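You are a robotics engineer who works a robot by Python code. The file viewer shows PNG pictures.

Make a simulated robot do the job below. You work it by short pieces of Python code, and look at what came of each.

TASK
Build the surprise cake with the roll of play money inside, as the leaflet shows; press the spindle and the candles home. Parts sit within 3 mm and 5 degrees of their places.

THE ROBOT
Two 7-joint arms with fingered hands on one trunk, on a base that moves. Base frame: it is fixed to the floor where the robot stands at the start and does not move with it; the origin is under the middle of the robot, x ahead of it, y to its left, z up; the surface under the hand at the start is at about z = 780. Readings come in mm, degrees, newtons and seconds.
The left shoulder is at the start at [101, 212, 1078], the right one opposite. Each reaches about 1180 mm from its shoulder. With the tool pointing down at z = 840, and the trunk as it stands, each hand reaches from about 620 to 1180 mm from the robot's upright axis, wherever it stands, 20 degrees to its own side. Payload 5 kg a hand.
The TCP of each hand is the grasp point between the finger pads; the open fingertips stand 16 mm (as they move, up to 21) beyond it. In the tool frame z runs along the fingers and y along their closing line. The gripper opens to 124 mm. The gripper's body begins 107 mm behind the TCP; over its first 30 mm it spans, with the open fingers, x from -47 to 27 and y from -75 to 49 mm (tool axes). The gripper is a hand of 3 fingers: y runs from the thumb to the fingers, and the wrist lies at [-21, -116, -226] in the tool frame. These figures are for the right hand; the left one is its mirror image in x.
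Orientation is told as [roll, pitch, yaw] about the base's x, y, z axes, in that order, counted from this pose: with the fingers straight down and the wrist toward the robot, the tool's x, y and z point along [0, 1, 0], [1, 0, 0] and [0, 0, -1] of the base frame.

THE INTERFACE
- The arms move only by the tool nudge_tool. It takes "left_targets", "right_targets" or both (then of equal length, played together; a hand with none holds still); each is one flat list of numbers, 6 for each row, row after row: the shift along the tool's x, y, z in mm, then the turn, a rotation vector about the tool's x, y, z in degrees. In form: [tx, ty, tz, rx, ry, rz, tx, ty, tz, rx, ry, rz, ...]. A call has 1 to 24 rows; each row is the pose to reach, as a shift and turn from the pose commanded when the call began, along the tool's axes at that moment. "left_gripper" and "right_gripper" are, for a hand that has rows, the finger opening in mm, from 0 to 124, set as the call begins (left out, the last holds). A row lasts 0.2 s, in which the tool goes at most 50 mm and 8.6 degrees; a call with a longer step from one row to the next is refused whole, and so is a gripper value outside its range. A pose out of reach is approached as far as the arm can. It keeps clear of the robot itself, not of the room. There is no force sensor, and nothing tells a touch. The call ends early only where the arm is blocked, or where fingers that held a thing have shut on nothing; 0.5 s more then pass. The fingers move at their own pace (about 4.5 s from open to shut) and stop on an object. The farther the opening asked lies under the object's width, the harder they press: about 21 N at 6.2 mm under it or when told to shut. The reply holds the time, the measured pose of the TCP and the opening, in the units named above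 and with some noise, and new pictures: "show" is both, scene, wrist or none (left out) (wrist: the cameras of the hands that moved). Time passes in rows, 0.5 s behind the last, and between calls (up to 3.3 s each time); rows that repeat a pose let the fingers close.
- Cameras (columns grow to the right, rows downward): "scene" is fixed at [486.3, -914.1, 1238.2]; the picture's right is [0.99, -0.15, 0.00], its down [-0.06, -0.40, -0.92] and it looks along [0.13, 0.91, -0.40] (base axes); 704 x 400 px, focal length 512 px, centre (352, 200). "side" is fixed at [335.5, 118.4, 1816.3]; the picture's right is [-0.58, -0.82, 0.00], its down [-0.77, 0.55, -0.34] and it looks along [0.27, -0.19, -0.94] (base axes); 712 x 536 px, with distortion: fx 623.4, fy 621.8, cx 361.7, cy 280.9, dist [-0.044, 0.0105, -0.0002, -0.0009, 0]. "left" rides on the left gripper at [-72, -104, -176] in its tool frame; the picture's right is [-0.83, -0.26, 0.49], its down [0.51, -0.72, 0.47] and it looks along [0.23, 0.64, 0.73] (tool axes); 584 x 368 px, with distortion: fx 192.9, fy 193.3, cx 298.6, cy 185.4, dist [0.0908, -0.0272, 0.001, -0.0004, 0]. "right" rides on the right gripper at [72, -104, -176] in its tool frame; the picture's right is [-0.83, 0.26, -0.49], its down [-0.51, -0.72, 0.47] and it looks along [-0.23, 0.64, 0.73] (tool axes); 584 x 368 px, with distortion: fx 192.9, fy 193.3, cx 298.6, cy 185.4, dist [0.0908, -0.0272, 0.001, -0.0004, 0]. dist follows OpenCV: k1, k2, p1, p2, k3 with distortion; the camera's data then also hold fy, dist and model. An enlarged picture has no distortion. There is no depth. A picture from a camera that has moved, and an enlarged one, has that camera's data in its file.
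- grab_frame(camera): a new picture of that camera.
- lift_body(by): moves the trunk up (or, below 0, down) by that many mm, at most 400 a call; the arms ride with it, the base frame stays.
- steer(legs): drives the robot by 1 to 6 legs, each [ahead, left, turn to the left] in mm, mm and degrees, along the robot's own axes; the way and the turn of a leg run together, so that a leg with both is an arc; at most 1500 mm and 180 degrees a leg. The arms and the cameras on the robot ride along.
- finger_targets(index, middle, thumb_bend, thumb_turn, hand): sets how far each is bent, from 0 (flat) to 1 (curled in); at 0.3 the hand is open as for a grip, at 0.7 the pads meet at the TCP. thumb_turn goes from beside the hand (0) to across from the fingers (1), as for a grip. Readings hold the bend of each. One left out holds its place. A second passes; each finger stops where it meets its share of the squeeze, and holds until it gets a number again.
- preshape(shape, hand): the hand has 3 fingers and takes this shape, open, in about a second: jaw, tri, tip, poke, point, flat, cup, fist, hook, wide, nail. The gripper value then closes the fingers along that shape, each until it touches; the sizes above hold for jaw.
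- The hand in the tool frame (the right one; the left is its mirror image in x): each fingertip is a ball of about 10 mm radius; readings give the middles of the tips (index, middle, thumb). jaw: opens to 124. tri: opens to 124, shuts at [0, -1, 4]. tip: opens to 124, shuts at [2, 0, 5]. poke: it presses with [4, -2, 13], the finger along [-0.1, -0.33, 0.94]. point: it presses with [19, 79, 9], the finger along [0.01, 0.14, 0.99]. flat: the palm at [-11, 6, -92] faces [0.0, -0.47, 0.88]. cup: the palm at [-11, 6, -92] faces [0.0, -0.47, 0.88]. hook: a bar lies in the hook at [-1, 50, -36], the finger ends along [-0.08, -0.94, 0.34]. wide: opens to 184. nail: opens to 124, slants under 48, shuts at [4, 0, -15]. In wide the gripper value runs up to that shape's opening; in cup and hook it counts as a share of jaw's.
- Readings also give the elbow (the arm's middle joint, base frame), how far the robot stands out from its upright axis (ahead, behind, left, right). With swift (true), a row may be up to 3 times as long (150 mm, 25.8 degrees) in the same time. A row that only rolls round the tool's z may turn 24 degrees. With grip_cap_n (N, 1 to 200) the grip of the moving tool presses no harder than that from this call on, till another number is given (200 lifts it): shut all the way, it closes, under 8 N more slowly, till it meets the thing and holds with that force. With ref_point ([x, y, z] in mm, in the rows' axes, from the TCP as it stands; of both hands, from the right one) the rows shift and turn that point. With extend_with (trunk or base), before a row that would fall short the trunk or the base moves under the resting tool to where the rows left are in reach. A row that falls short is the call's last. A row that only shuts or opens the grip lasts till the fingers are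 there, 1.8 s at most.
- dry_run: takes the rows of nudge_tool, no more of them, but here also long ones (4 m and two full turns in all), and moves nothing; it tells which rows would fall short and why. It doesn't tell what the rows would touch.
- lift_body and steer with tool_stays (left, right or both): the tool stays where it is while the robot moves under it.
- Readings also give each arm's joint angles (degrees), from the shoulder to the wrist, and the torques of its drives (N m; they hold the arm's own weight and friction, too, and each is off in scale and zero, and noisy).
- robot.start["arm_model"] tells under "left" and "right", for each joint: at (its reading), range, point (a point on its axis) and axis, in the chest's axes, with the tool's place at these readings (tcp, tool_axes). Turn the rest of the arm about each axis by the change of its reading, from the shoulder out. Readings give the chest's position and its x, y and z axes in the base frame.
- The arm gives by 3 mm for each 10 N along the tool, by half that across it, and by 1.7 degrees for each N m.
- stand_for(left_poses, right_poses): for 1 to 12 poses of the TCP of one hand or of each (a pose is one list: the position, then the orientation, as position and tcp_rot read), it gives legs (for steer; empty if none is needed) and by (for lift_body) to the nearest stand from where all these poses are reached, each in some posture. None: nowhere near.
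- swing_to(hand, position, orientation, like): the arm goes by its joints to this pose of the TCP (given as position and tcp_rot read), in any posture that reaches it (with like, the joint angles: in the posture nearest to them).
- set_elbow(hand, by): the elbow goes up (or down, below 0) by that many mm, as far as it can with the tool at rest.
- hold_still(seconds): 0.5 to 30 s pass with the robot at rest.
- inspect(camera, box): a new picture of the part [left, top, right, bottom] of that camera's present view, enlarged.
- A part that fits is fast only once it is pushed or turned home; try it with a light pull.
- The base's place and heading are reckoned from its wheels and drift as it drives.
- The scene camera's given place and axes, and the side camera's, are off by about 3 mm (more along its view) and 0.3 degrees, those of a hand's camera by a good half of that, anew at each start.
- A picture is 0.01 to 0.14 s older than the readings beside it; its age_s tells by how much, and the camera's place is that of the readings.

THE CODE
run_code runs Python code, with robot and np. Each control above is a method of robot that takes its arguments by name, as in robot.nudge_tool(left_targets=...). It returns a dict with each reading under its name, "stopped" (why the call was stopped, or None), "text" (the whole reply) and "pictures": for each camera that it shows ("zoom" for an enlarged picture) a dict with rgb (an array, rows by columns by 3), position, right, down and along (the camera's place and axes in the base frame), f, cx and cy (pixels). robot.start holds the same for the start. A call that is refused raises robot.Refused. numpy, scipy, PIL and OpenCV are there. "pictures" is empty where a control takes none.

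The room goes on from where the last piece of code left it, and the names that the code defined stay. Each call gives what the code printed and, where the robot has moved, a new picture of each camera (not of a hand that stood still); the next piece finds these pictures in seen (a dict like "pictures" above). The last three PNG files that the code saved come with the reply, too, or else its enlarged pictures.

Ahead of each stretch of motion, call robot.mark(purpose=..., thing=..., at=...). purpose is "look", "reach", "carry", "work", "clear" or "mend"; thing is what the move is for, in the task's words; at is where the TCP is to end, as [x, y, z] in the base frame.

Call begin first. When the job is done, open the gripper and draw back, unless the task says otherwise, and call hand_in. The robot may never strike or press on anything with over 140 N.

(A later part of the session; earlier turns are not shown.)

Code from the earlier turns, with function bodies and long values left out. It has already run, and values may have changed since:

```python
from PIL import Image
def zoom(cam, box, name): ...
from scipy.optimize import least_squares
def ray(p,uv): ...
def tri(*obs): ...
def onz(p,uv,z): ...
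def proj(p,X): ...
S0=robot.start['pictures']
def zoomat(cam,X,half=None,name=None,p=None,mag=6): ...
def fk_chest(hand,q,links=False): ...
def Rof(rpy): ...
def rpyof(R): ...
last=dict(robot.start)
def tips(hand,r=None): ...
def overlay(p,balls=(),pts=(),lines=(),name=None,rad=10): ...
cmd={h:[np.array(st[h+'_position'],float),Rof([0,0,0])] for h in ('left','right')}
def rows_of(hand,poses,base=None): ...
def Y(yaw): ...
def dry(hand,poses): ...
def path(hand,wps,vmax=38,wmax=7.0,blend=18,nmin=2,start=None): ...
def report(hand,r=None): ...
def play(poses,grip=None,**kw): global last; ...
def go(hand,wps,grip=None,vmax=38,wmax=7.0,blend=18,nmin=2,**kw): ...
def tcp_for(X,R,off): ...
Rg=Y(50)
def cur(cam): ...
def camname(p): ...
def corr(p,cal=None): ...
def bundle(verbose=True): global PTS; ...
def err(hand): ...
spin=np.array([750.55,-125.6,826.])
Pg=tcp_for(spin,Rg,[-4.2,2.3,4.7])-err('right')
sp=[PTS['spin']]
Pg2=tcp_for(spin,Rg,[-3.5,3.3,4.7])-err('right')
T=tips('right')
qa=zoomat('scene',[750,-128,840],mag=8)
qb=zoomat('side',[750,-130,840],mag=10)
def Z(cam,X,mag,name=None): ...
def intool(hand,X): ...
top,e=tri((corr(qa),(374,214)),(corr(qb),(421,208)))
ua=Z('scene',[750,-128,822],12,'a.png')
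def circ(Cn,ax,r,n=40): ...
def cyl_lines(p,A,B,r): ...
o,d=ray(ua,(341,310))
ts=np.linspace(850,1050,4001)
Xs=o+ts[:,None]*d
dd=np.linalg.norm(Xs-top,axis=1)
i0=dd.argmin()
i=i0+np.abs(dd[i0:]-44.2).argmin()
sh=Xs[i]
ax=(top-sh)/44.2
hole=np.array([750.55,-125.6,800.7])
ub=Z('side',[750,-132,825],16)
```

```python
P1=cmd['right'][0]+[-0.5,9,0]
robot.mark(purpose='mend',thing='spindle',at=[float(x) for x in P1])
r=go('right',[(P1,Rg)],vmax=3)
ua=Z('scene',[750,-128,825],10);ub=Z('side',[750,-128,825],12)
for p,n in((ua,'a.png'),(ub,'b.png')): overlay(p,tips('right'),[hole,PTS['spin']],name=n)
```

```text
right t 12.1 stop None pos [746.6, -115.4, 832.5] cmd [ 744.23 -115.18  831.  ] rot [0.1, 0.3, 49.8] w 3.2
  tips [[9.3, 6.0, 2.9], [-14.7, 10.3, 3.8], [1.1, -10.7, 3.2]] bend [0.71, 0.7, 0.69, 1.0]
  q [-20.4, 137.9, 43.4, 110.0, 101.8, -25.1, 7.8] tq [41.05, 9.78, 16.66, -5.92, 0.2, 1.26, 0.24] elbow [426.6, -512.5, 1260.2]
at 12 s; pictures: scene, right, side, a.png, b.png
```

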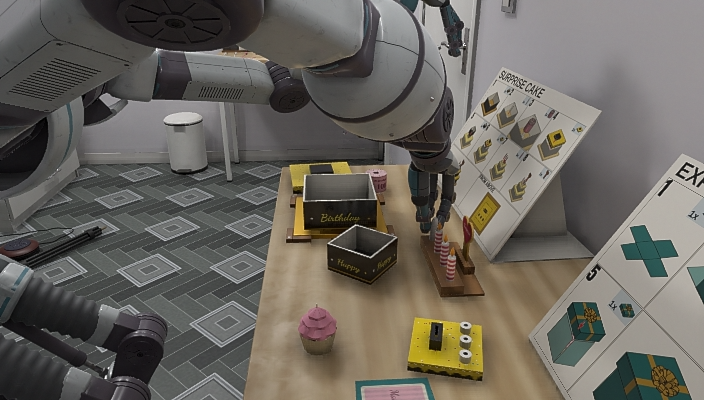

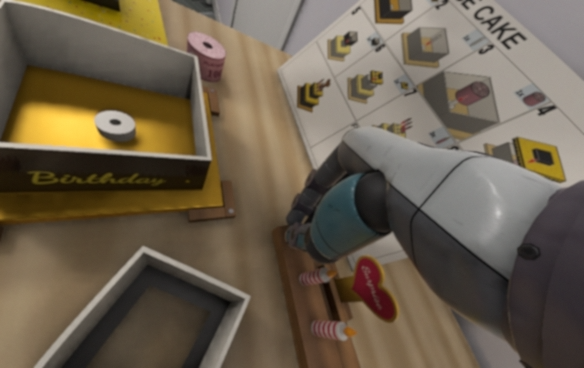

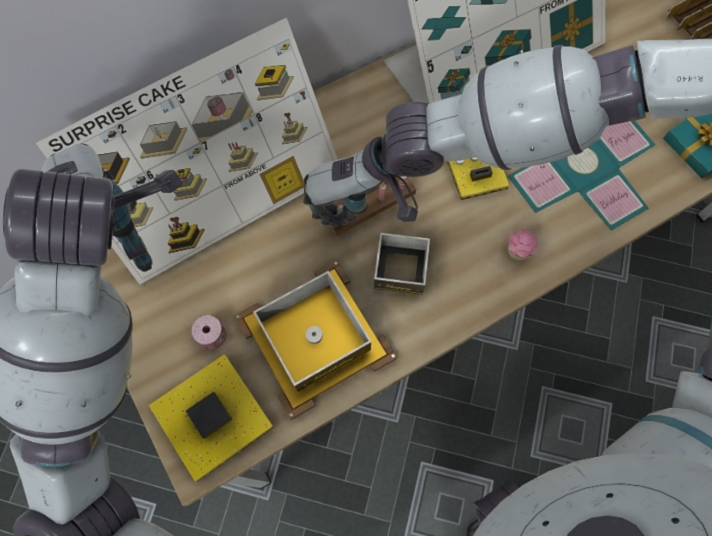

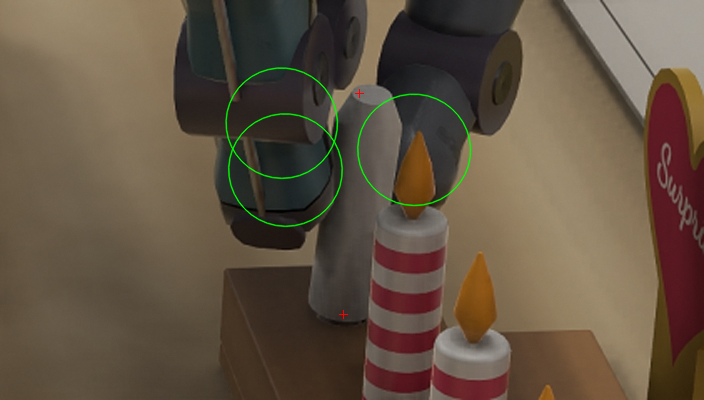

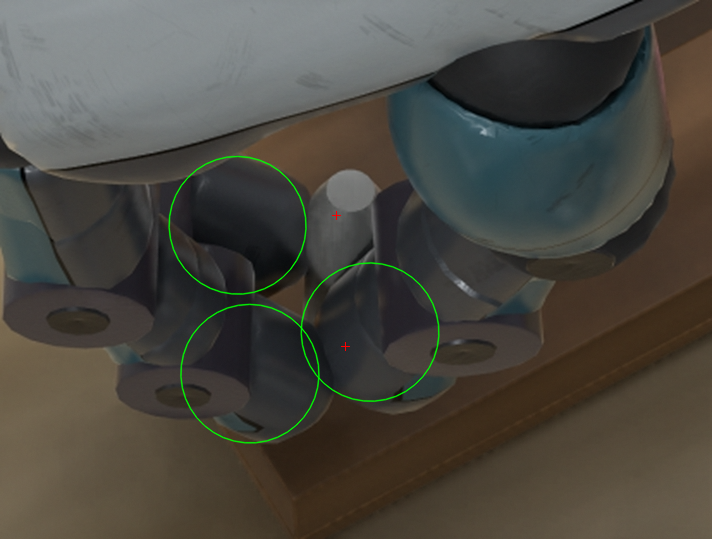

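```python
r=play({'right':[tuple(cmd['right'])]},{'right':28})
ua=Z('scene',[750,-128,825],10);overlay(ua,tips('right'),[hole,PTS['spin']],name='c.png')
Ph=tcp_for(spin,Rg,[2,0,5])+[0,0,52]
r=go('right',[(cmd['right'][0]+[0,0,35],Rg),(Ph,Rg)],vmax=20,blend=6)
r=robot.preshape(shape='tip',hand='right');last.update(r);report('right')
ua=Z('scene',[750,-128,865],3);ub=Z('side',[750,-128,865],4)
for p,n in((ua,'a.png'),(ub,'b.png')): overlay(p,tips('right'),[hole,PTS['spin']],name=n)
```

```text
right t 13.7 stop None pos [746.7, -115.4, 832.5] cmd [ 744.23 -115.18  831.  ] rot [0.1, 0.2, 49.8] w 29.1
  tips [[8.9, 22.7, 5.0], [-15.4, 23.1, 4.7], [0.7, -24.9, 3.6]] bend [0.62, 0.61, 0.6, 1.0]
  q [-20.4, 137.9, 43.5, 110.0, 101.8, -25.1, 7.8] tq [42.81, 9.21, 18.12, -5.0, 0.12, 1.19, 0.14] elbow [426.6, -512.5, 1260.2]
right t 14.9 stop None pos [752.8, -127.8, 883.9] cmd [ 752.08 -126.89  883.  ] rot [0.1, 0.2, 49.8] w 29.5
  tips [[8.9, 22.7, 5.0], [-15.4, 23.1, 4.7], [0.7, -24.9, 3.6]] bend [0.62, 0.61, 0.6, 1.0]
  q [-18.1, 135.4, 47.1, 108.7, 108.1, -31.1, 2.0] tq [40.39, 10.8, 18.69, -5.48, 0.21, 1.01, 0.22] elbow [409.6, -529.6, 1267.5]
right t 15.8 stop None pos [752.6, -127.5, 883.7] cmd [ 752.08 -126.89  883.  ] rot [0.1, 0.2, 49.8] w 123.5
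  tips [[-0.4, 70.3, 3.2], [-13.5, -3.9, -55.7], [0.7, -71.3, 2.9]] bend [0.31, 0.92, 0.3, 0.97]
  q [-18.1, 135.4, 47.1, 108.7, 108.1, -31.1, 2.0] tq [40.13, 10.04, 18.2, -6.98, 0.54, 1.12, 0.08] elbow [409.6, -529.6, 1267.5]
at 16 s; pictures: scene, right, side, c.png, a.png, b.png
```

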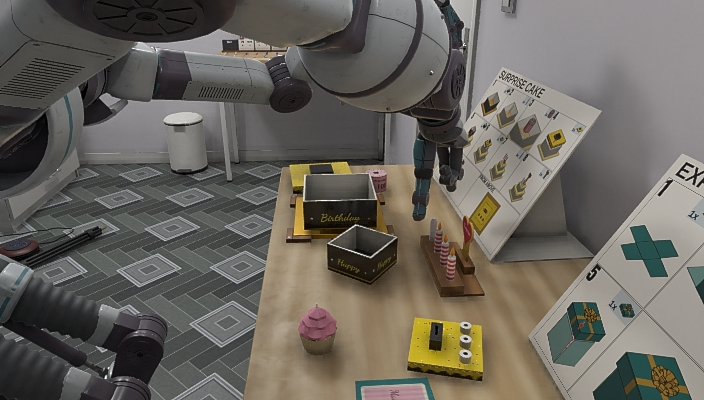

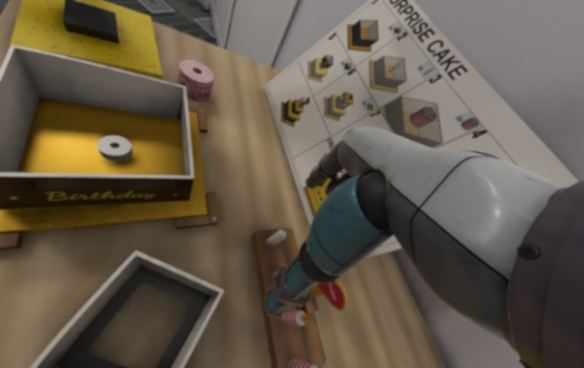

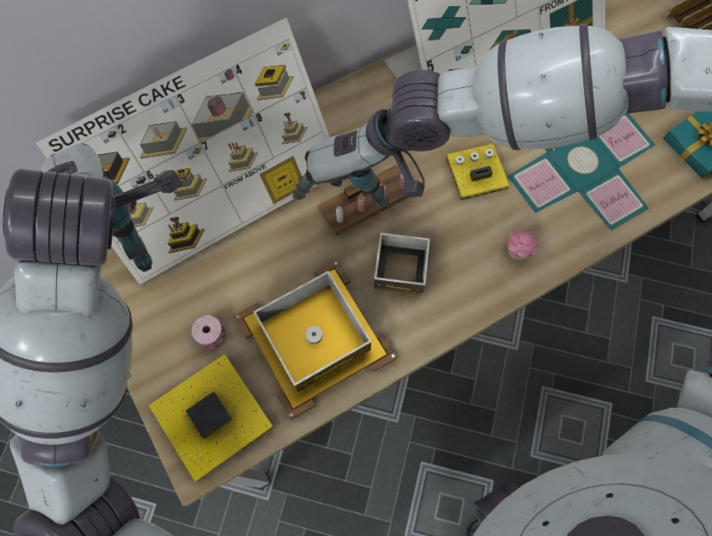

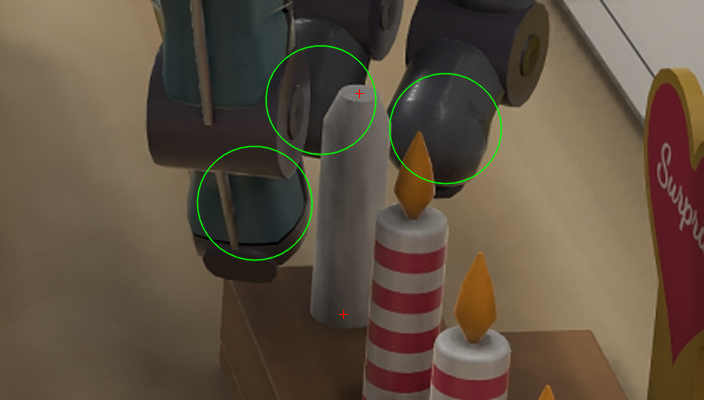

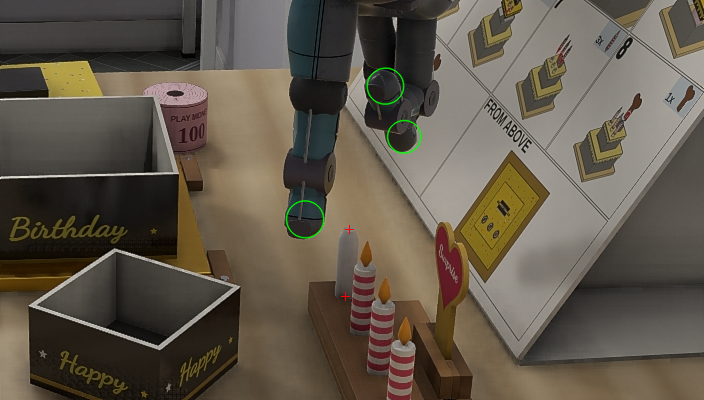

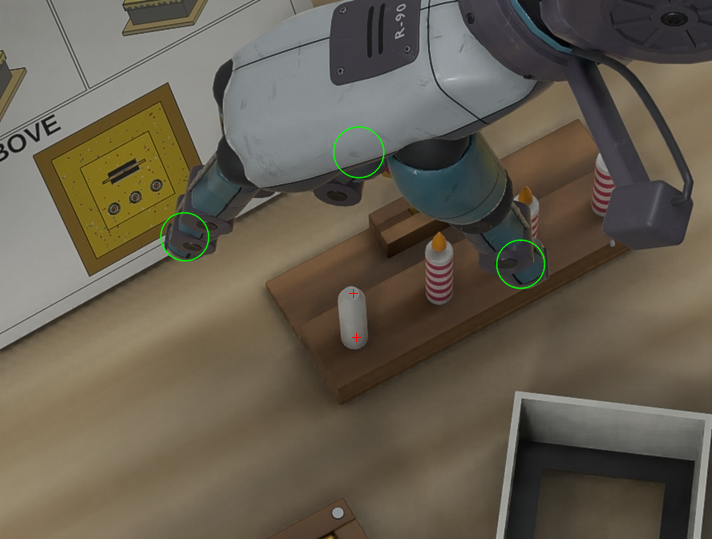

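```python
spin=np.array([750.55,-125.6,827.])
Pg=tcp_for(spin,Rg,[1.8,0,4.3])-np.array([1.2,-0.6,0.3])
robot.mark(purpose='reach',thing='spindle',at=[float(x) for x in Pg])
r=go('right',[(Pg,Rg)],grip=26,nmin=16)
T=tips('right');print(T,(T[0]+T[2])/2)
ua=Z('scene',[750,-128,835],6);ub=Z('side',[750,-128,830],9)
for p,n in((ua,'a.png'),(ub,'b.png')): overlay(p,tips('right'),[hole,PTS['spin'],spin],name=n)
```

```text
right t 21.1 stop None pos [753.2, -126.3, 831.3] cmd [ 750.73 -126.16  831.  ] rot [0.1, 0.3, 49.8] w 27.5
  tips [[2.6, 22.8, 5.7], [-12.9, -4.0, -56.6], [0.3, -23.9, 3.3]] bend [0.61, 0.93, 0.61, 1.0]
  q [-21.2, 136.7, 44.3, 108.9, 103.4, -26.1, 4.9] tq [41.59, 9.79, 17.11, -5.08, 0.1, 1.17, 0.31] elbow [425.5, -519.7, 1249.2]
[[ 765.9  -107.22  825.49]
 [ 760.74 -137.52  887.9 ]
 [ 737.53 -144.37  828.13]] [ 751.72 -125.8   826.81]
at 21 s; pictures: scene, right, side, a.png, b.png
```

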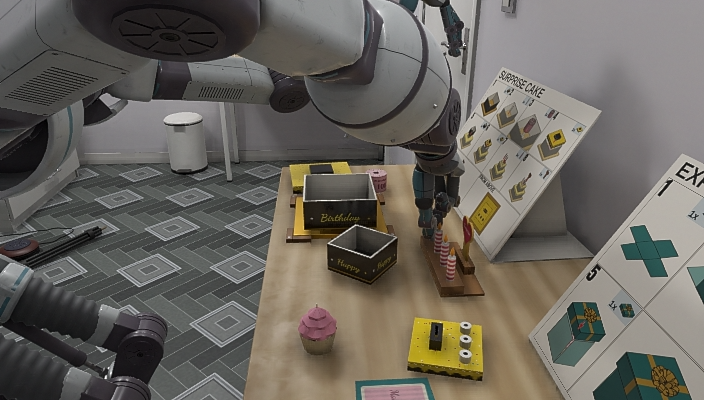

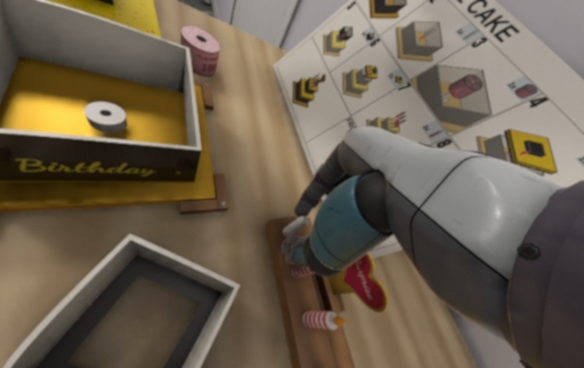

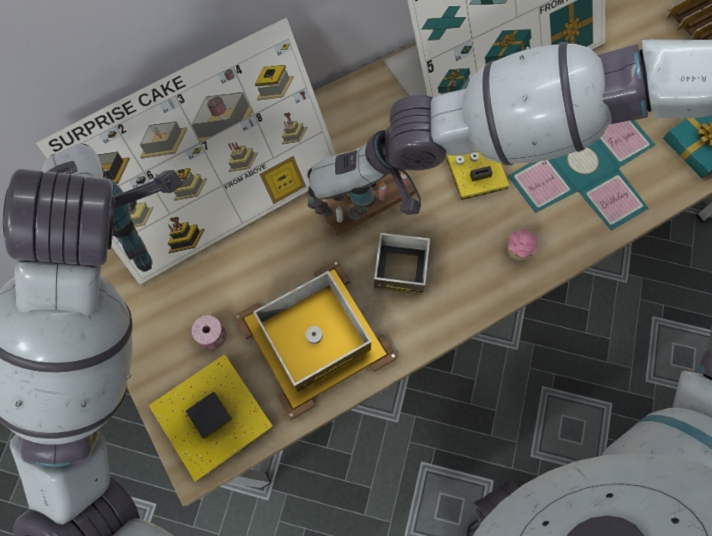

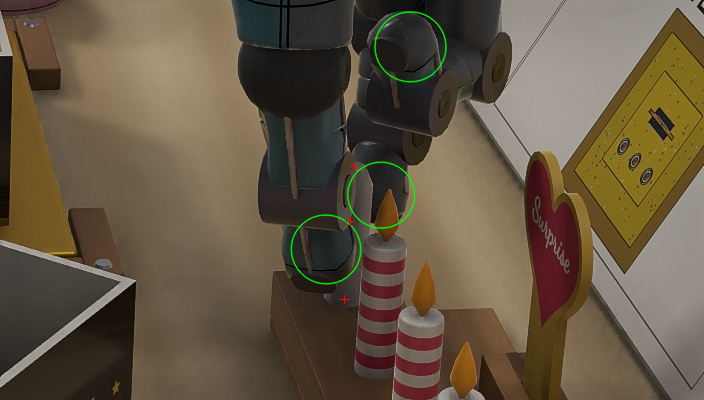

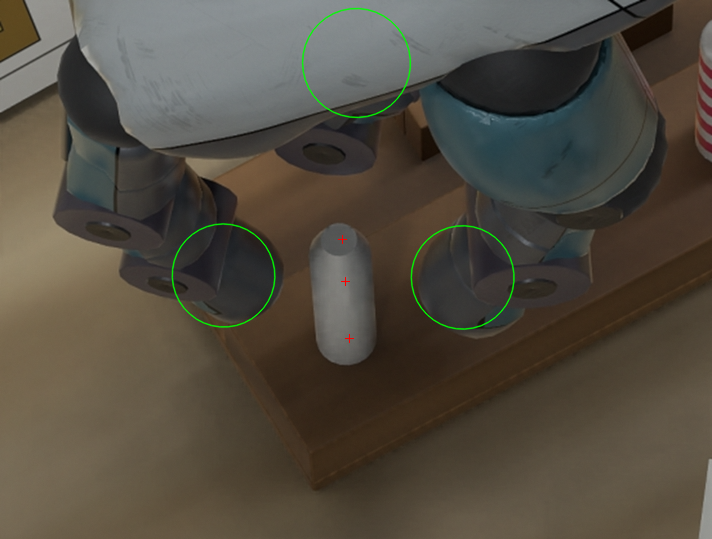

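```python
Pg=cmd['right'][0]+Rg@np.array([0.7,1.2,0])
r=play({'right':[(Pg,Rg)]*5},{'right':0},grip_cap_n=14)
ua=Z('scene',[750,-128,830],8);ub=Z('side',[750,-128,830],10)
for p,n in((ua,'a.png'),(ub,'b.png')): overlay(p,tips('right'),[hole,PTS['spin'],spin],name=n)
```

```text
right t 22.6 stop None pos [752.6, -126.1, 832.0] cmd [ 750.96 -124.79  831.  ] rot [0.1, 0.2, 49.8] w 10.1
  tips [[2.3, 11.4, 4.8], [-13.1, -5.0, -61.0], [-1.3, -16.2, 2.5]] bend [0.69, 0.95, 0.66, 1.0]
  q [-21.2, 136.9, 44.3, 108.9, 103.3, -26.0, 5.1] tq [41.75, 9.37, 17.49, -5.71, 0.11, 1.06, 0.19] elbow [425.5, -519.7, 1249.2]
at 23 s; pictures: scene, right, side, a.png, b.png
```

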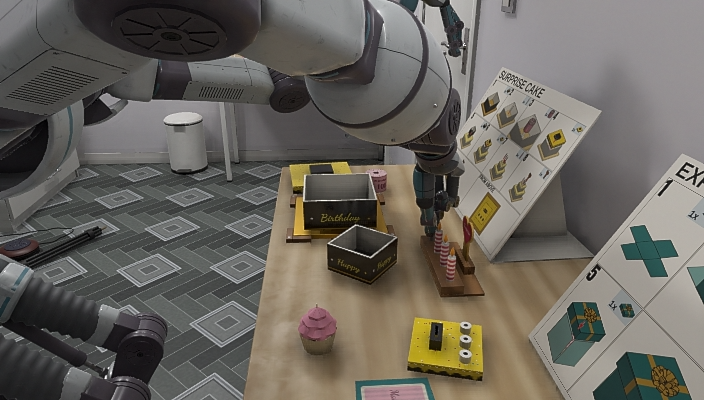

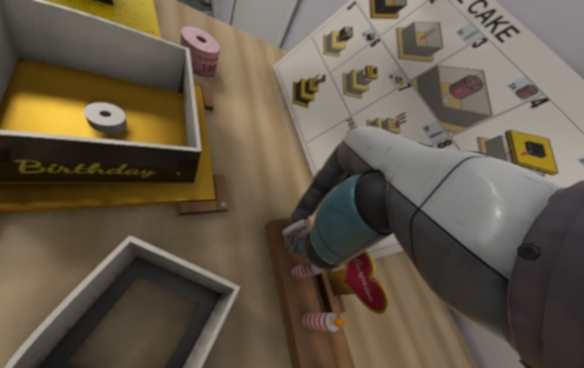

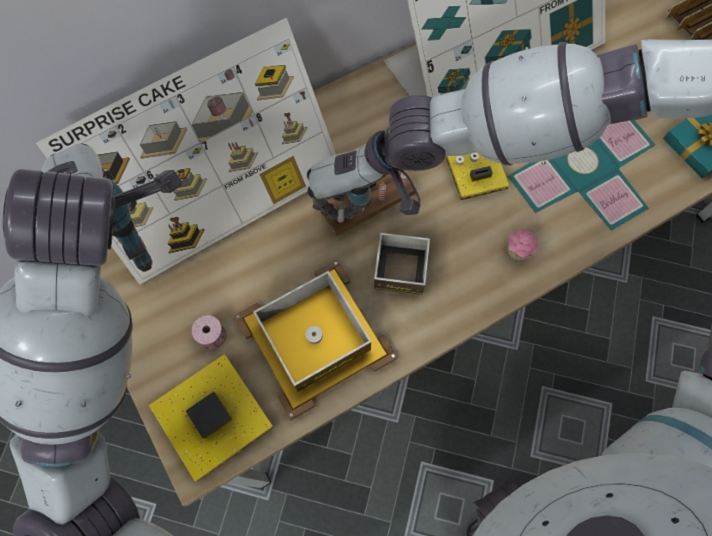

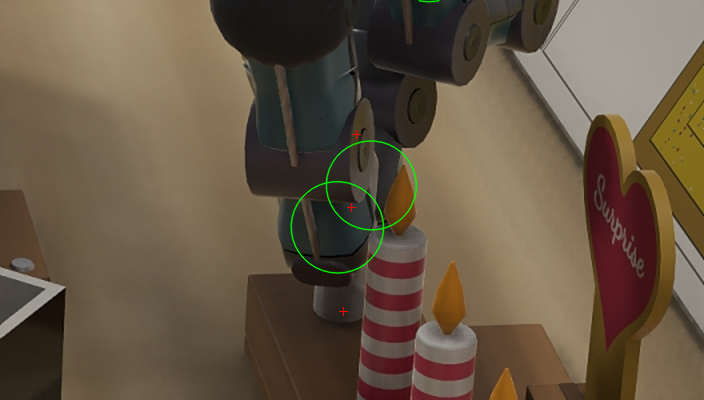

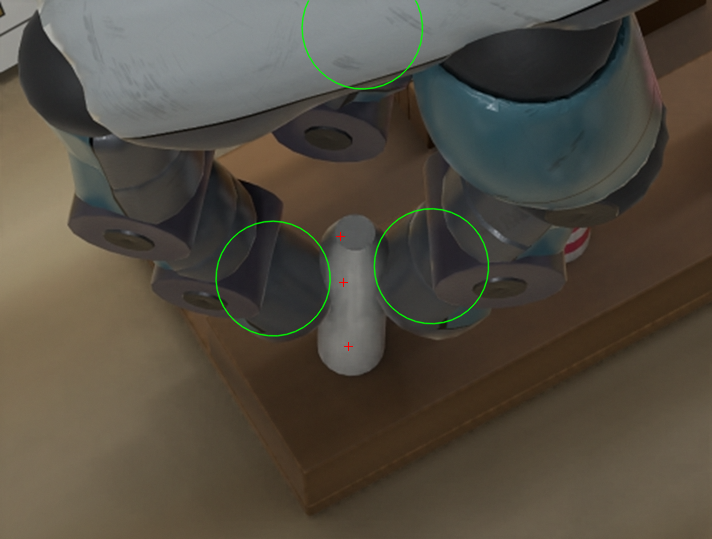

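```python
sock=PTS['socket'].copy();print(sock,np.mean([PTS[k] for k in('box++','box+-','box--','box-+')],0))
Rb=Y(55)
Pb=tcp_for([sock[0],sock[1],829],Rb,[1,-1,4])
robot.mark(purpose='carry',thing='spindle',at=[float(x) for x in Pb])
P=cmd['right'][0]
up=[(P+[0,0,d],Rg) for d in (3,9,18)]
ps=up+path('right',[(P+[0,0,85],Rg),([Pb[0],Pb[1],922],Rb),([Pb[0],Pb[1],895],Rb)],vmax=30,blend=14,start=up[-1])
r=play({'right':ps})
X=np.array([sock[0],sock[1],872])
ua=Z('scene',X,9,'a.png');ub=Z('side',X,9,'b.png');uc=Z('right',X-[0,0,20],4,'c.png')
```

```text
[600.71  31.43 802.65] [600.53  31.2  850.96]
right t 26.4 stop None pos [601.4, 31.3, 896.1] cmd [602.1   31.68 895.  ] rot [0.2, 0.1, 55.0] w 9.8
  tips [[2.3, 11.4, 4.8], [-11.7, -2.1, -72.0], [-0.3, -15.3, 2.3]] bend [0.69, 1.0, 0.66, 1.0]
  q [-24.7, 141.2, 63.8, 127.1, 80.0, -39.7, 40.3] tq [38.64, 4.06, 16.58, -3.62, -0.29, 0.96, 0.19] elbow [456.0, -486.2, 1256.1]
at 26 s; pictures: scene, right, side, a.png, b.png, c.png
```

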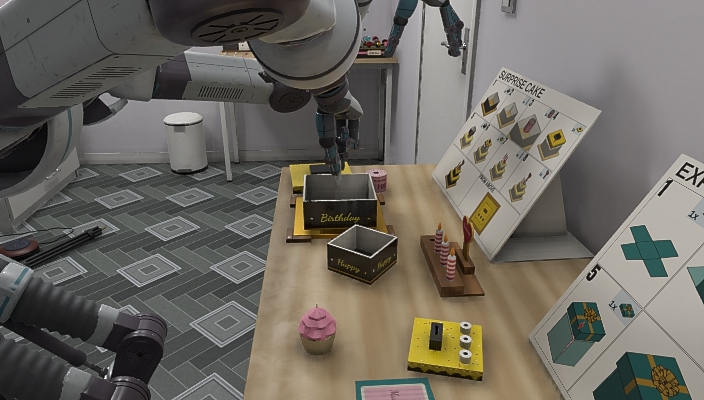

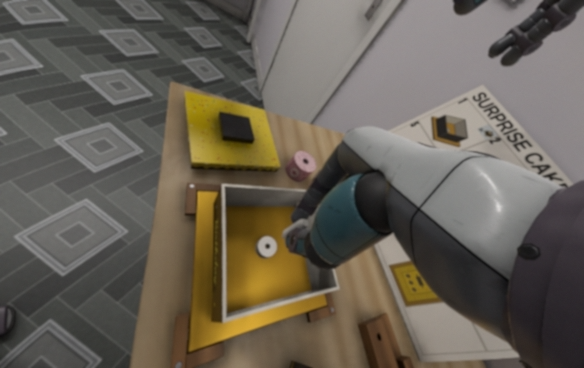

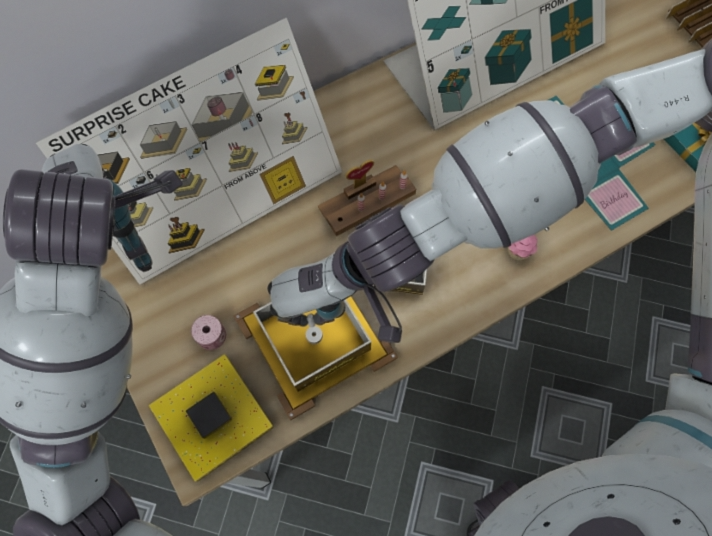

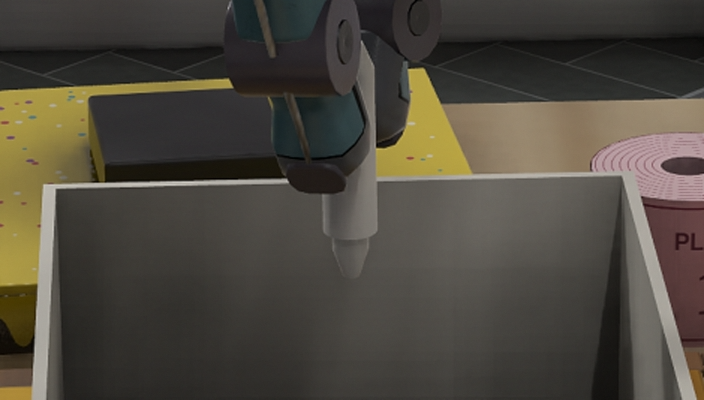

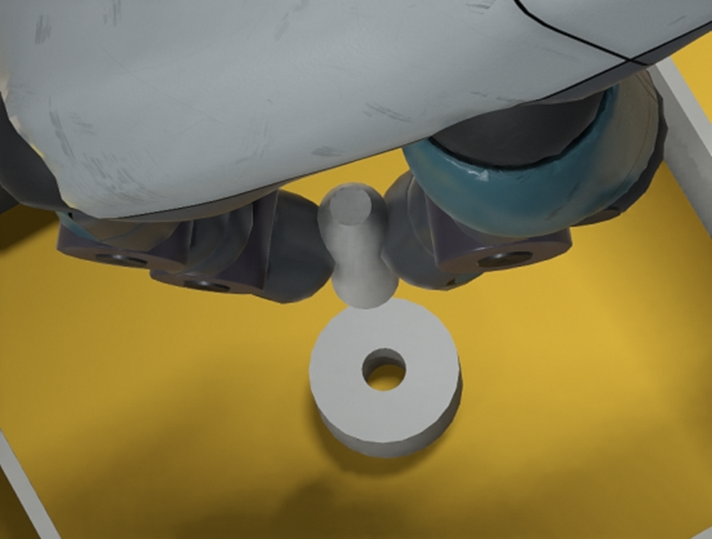

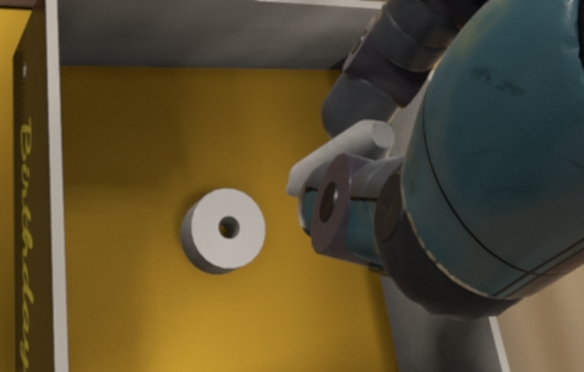

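```python
def fit_rod(obs,L,x0):
    # obs: (picture, uv, height along the rod from its shoulder)
    def f(x):
        ax=np.array([x[3],x[4],1]);ax/=np.linalg.norm(ax)
        return np.concatenate([(proj(p,x[:3]+h*ax)[0]-uv)*((x[:3]-p['position'])@p['along'])/p['f']*w for p,uv,h,w in obs])
    s=least_squares(f,list(x0)+[0,0]);ax=np.array([s.x[3],s.x[4],1]);ax/=np.linalg.norm(ax)
    print('shoulder',s.x[:3],'tilt deg',np.degrees(ax[:2]),'res',s.fun)
    return s.x[:3],ax
sh,ax=fit_rod([(ua,(350,229),0,1),(ub,(365,277),0,1),(ub,(351,207),44.2,1),(uc,(383,135),44.2,.5),(ua,(351,274),-10.5,.5)],44.2,X)
print(tri((ub,(384,369)),(uc,(229,227))))
for p,n in((ua,'a.png'),(ub,'b.png'),(uc,'c.png')): overlay(p,[],[sock],cyl_lines(p,sh,sh+37*ax,6)+[circ(sh+44.2*ax,ax,3.6),circ(sh-10.5*ax,ax,2)],name=n)
```

```text
shoulder [600.19  30.32 865.53] tilt deg [-0.77 -0.98] res [ 0.13  0.07  0.08  0.16  0.1   0.07  0.24 -0.15  0.07 -0.11]
(array([600.64,  31.55, 802.24]), [0.43, 0.43])
at 26 s; pictures: a.png, b.png, c.png
```

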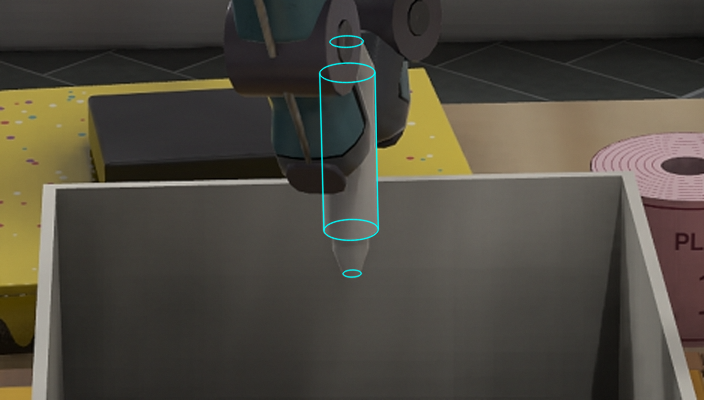

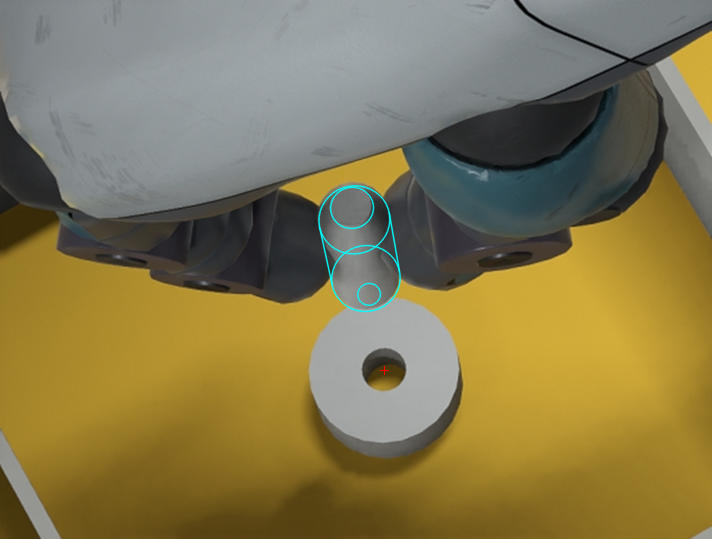

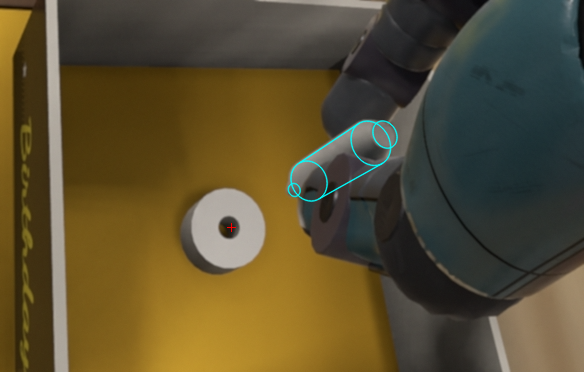

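```python
sh_t=intool('right',sh);ax_t=ax@Rof(last['right_tcp_rot'])
def held(hand,v): return np.array(last[hand+'_position'])+Rof(last[hand+'_tcp_rot'])@v
P=cmd['right'][0]+np.array([0.3,0.9,815-sh[2]])
r=go('right',[(P,Rb)],vmax=14)
s_=held('right',sh_t);print(s_)
ub=Z('side',sock+[0,0,15],12);uc=Z('right',sock+[0,0,10],5)
Image.fromarray(ub['rgb']).save('a.png')
for p,n in((ub,'b.png'),(uc,'c.png')): overlay(p,[],[sock],cyl_lines(p,s_,s_+37*ax,6)+[circ(s_+44.2*ax,ax,3.6),circ(s_-10.5*ax,ax,2)],name=n)
```

```text
right t 28.1 stop None pos [603.0, 31.9, 845.2] cmd [602.4   32.58 844.47] rot [-0.1, -0.1, 54.9] w 10.0
  tips [[2.3, 11.4, 4.8], [-11.7, -2.1, -72.0], [1.2, -14.6, 3.9]] bend [0.68, 1.0, 0.66, 1.0]
  q [-29.1, 142.0, 61.9, 127.5, 70.7, -38.5, 45.2] tq [40.37, 4.15, 15.85, -3.92, -0.29, 0.97, 0.18] elbow [470.1, -479.8, 1226.7]
[601.98  30.92 814.62]
at 28 s; pictures: scene, right, side, a.png, b.png, c.png
```

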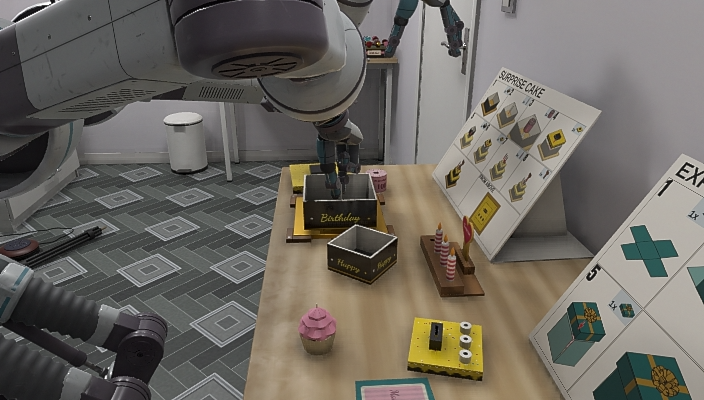

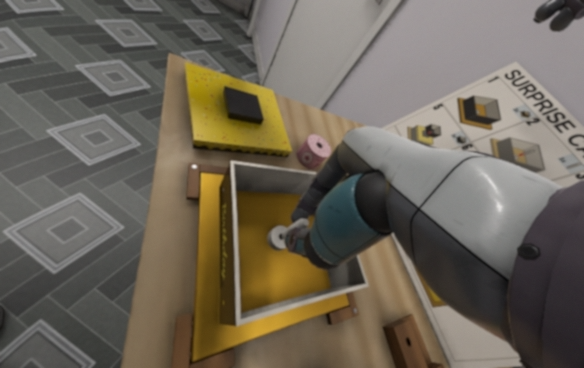

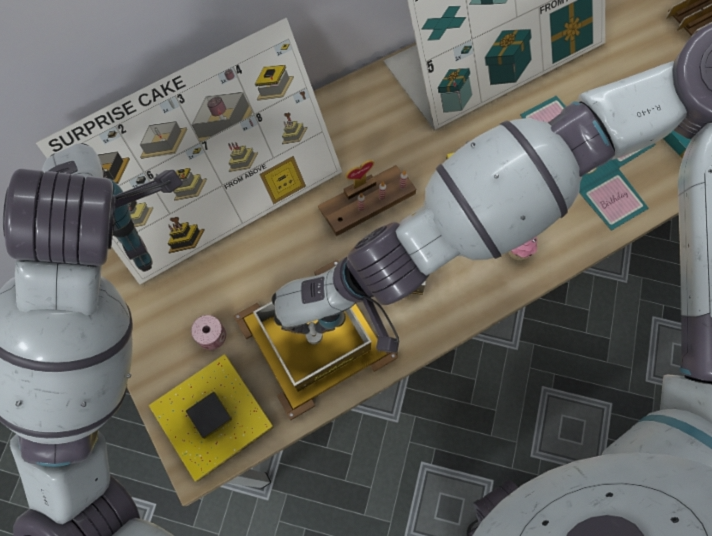

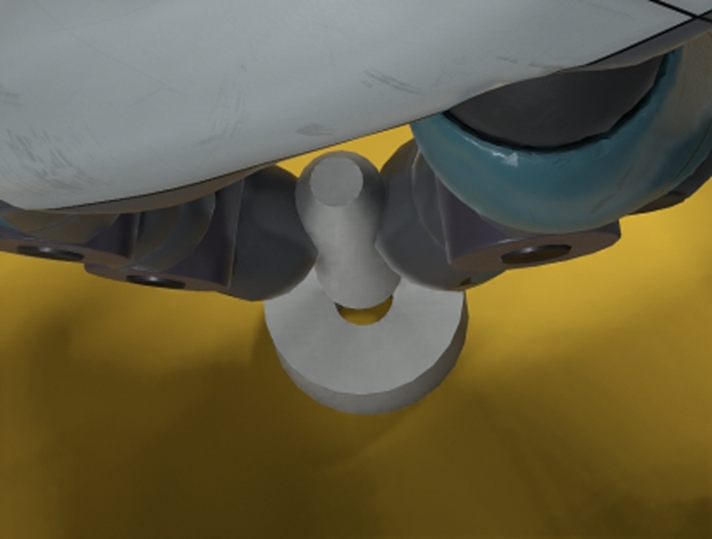

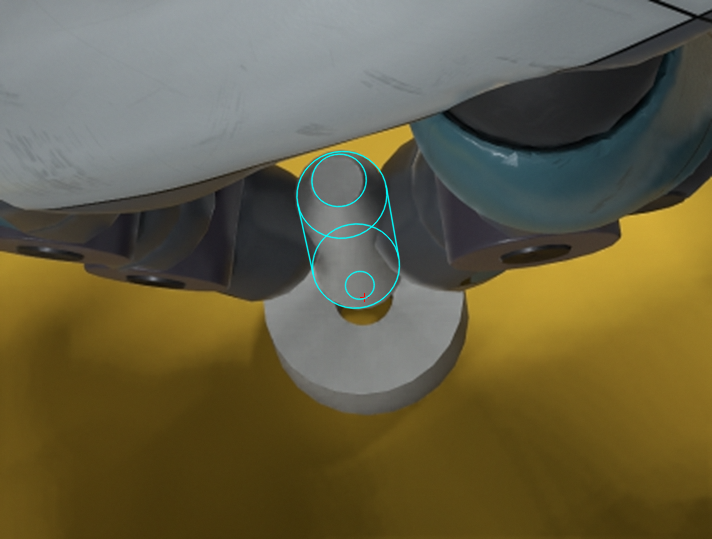

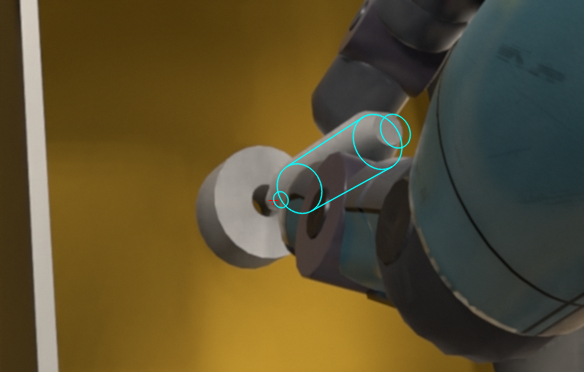

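```python
def jac(hand,r=None):
    r=r or last;q=np.array(r[hand+'_joint angles']);Rc=np.array(r['chest axes']).T
    P0,_=fk_chest(hand,q)
    return np.stack([Rc@(fk_chest(hand,q+0.01*np.eye(7)[i])[0]-P0)/np.radians(0.01)/1000 for i in range(7)],1)
def force(hand,t0):
    J=jac(hand);w=1/np.array([1,1,.8,.8,.2,.15,.1])
    return np.linalg.lstsq(J.T*w[:,None],(np.array(last[hand+'_joint torques'])-t0)*w,rcond=None)[0]
tq0=np.array(last['right_joint torques'])
P=cmd['right'][0]+[-1.4,0.4,0]
robot.mark(purpose='work',thing='spindle',at=[float(x) for x in P-[0,0,15]])
r=play({'right':[(P-[0,0,d],Rb) for d in (0.5,2,4,6.5,9,11.5,13.5,15)]})
s_=held('right',sh_t);print(s_,force('right',tq0))
ub=Z('side',sock+[0,0,15],12);uc=Z('right',sock+[0,0,10],5);ua=Z('scene',sock+[0,0,35],10)
up_=np.array([0,0,1.])
for p,n in((ua,'a.png'),(ub,'b.png'),(uc,'c.png')): overlay(p,[],[],[circ(sock,up_,6),circ(sock+44.2*up_,up_,3.6)],name=n)
```

```text
right t 29.9 stop None pos [603.7, 32.8, 832.8] cmd [601.    32.98 829.47] rot [-0.2, -0.2, 54.9] w 10.3
  tips [[2.3, 11.4, 4.8], [-11.7, -2.1, -72.0], [1.2, -14.6, 3.9]] bend [0.68, 1.0, 0.66, 1.0]
  q [-30.3, 142.2, 61.4, 127.5, 68.2, -38.2, 46.7] tq [36.66, 5.5, 14.89, -1.56, 0.1, 0.34, 0.12] elbow [472.3, -480.3, 1214.9]
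[602.75  31.83 802.22] [-2.39 -1.43 -3.82]
at 30 s; pictures: scene, right, side, a.png, b.png, c.png
```

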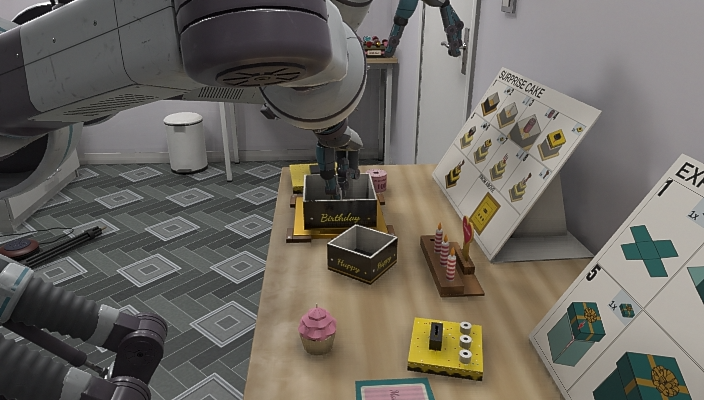

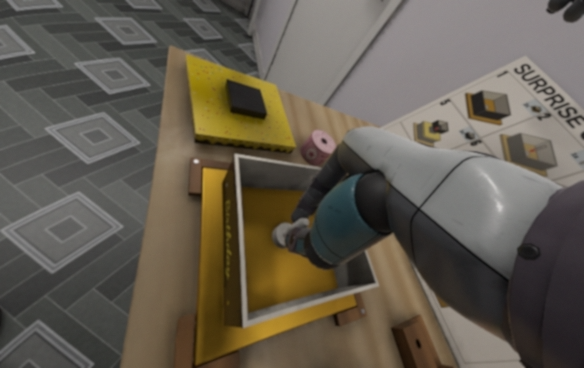

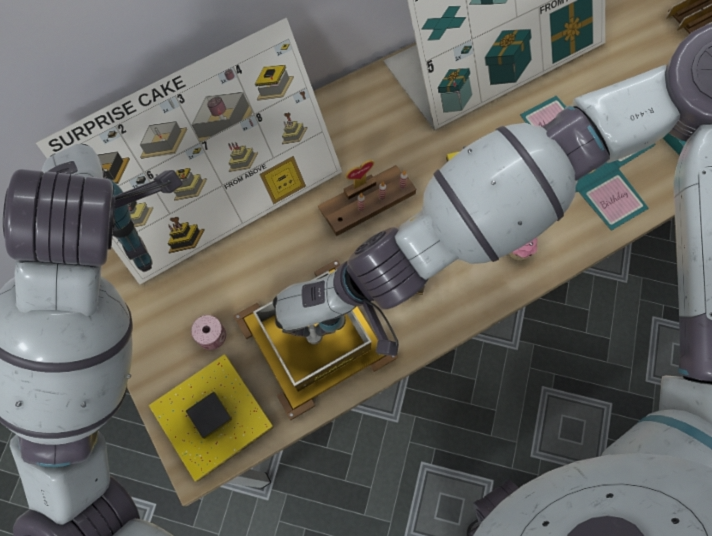

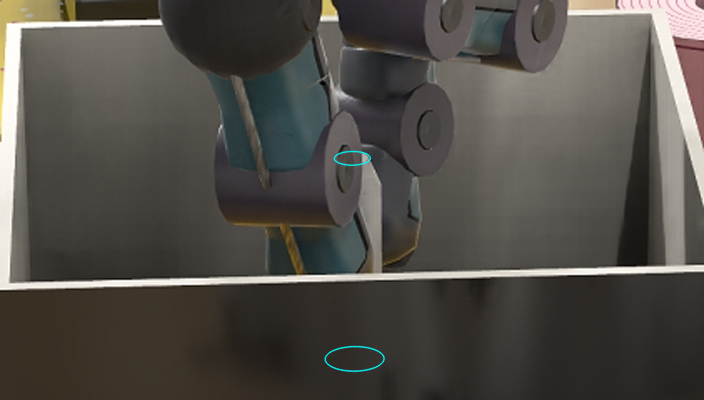

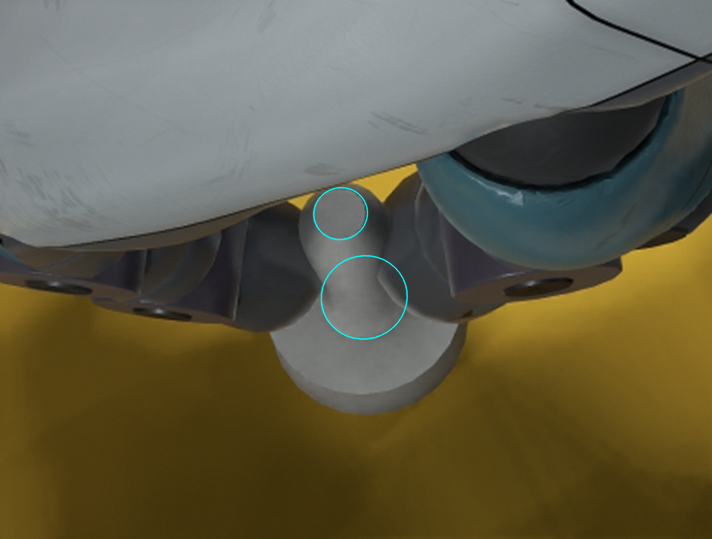

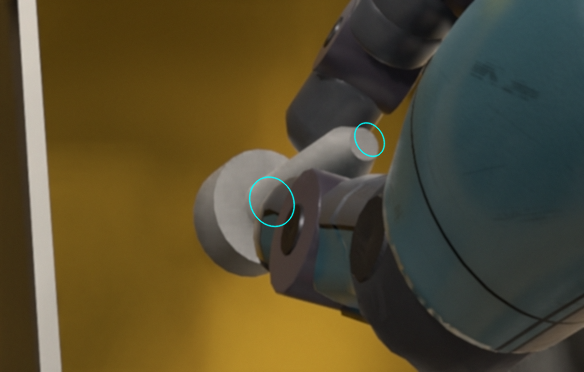

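```python
P=cmd['right'][0].copy()
r=play({'right':[(P+np.array([-1.5,-0.4,-5])*k,Rb) for k in (0.2,0.5,0.8,1)]},grip_cap_n=20)
print(held('right',sh_t),force('right',tq0))
ub=Z('side',sock+[0,0,15],12);ua=Z('scene',sock+[0,0,35],16)
overlay(ua,[],[],[circ(sock+44.2*up_,up_,3.6)],name='a.png');overlay(ub,[],[],[circ(sock,up_,6),circ(sock+44.2*up_,up_,3.6)],name='b.png');
```

```text
right t 30.9 stop None pos [601.4, 31.6, 832.4] cmd [599.5   32.58 824.47] rot [-0.3, -0.4, 54.9] w 9.1
  tips [[5.3, 11.2, 4.8], [-11.7, -2.1, -72.0], [1.1, -13.8, 1.8]] bend [0.68, 1.0, 0.66, 1.0]
  q [-30.4, 142.0, 61.3, 127.7, 67.3, -38.2, 47.3] tq [30.05, 6.05, 9.51, 1.8, 1.12, -0.27, 0.24] elbow [472.1, -481.5, 1216.2]
[600.56  30.69 801.81] [ -6.44  -1.29 -13.99]
at 31 s; pictures: scene, side, a.png, b.png
```

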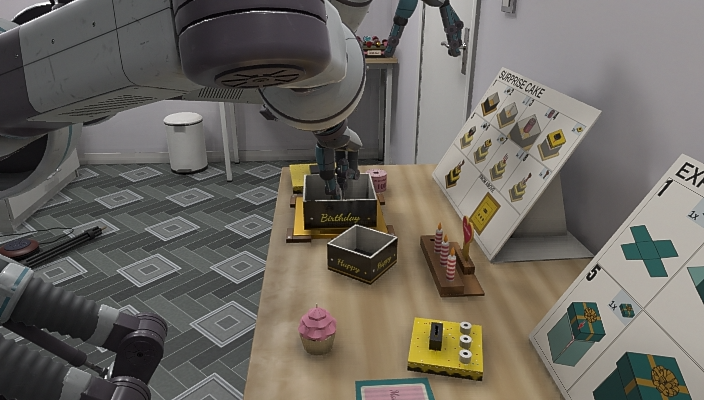

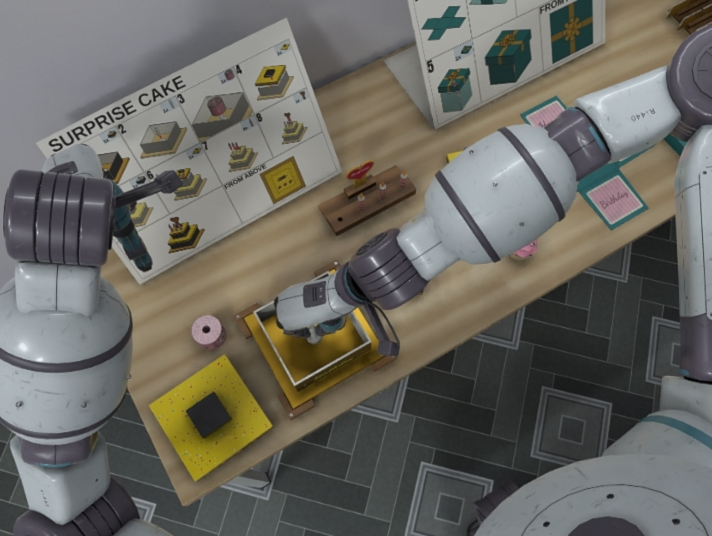

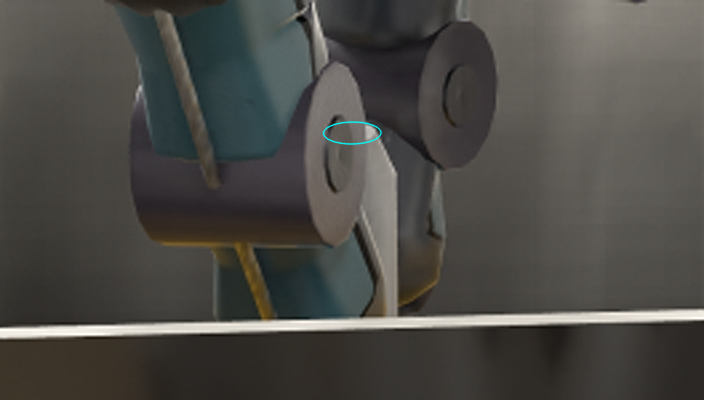

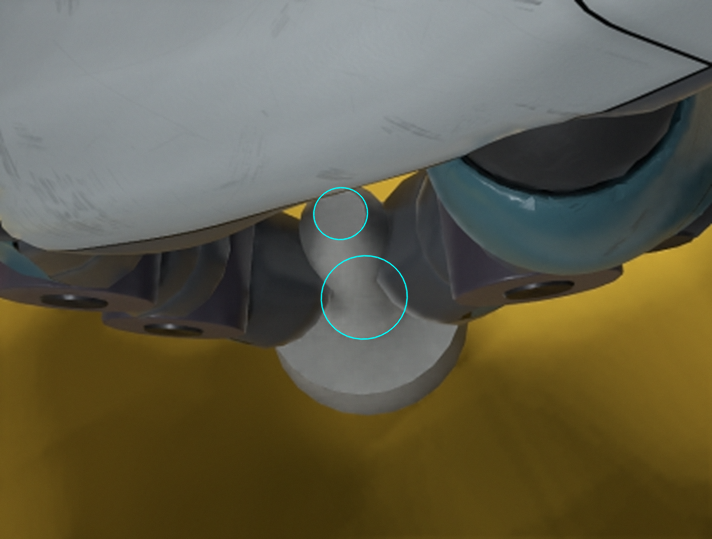

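```python
P=np.array([601.2,32.4,835.2])
r=go('right',[(P,Rb)],vmax=4,grip_cap_n=10)
print(held('right',sh_t),force('right',tq0))
ub=Z('side',sock+[0,0,15],12);ua=Z('scene',sock+[0,0,35],16)
overlay(ua,[],[],[circ(sock+44.2*up_,up_,3.6)],name='a.png');overlay(ub,[],[],[circ(sock,up_,6),circ(sock+44.2*up_,up_,3.6)],name='b.png');
```

```text
right t 32.1 stop None pos [601.8, 31.3, 834.1] cmd [601.2  32.4 835.2] rot [-0.1, -0.2, 55.1] w 9.8
  tips [[4.3, 11.9, 5.5], [-11.7, -2.1, -72.0], [1.4, -15.1, 3.0]] bend [0.68, 1.0, 0.66, 1.0]
  q [-29.8, 142.2, 61.2, 127.6, 68.7, -38.1, 46.5] tq [40.79, 2.63, 19.0, -3.74, -0.22, 1.08, 0.27] elbow [471.0, -481.3, 1219.8]
[600.81  30.36 803.52] [-1.49 -1.78  5.17]
at 32 s; pictures: scene, side, a.png, b.png
```

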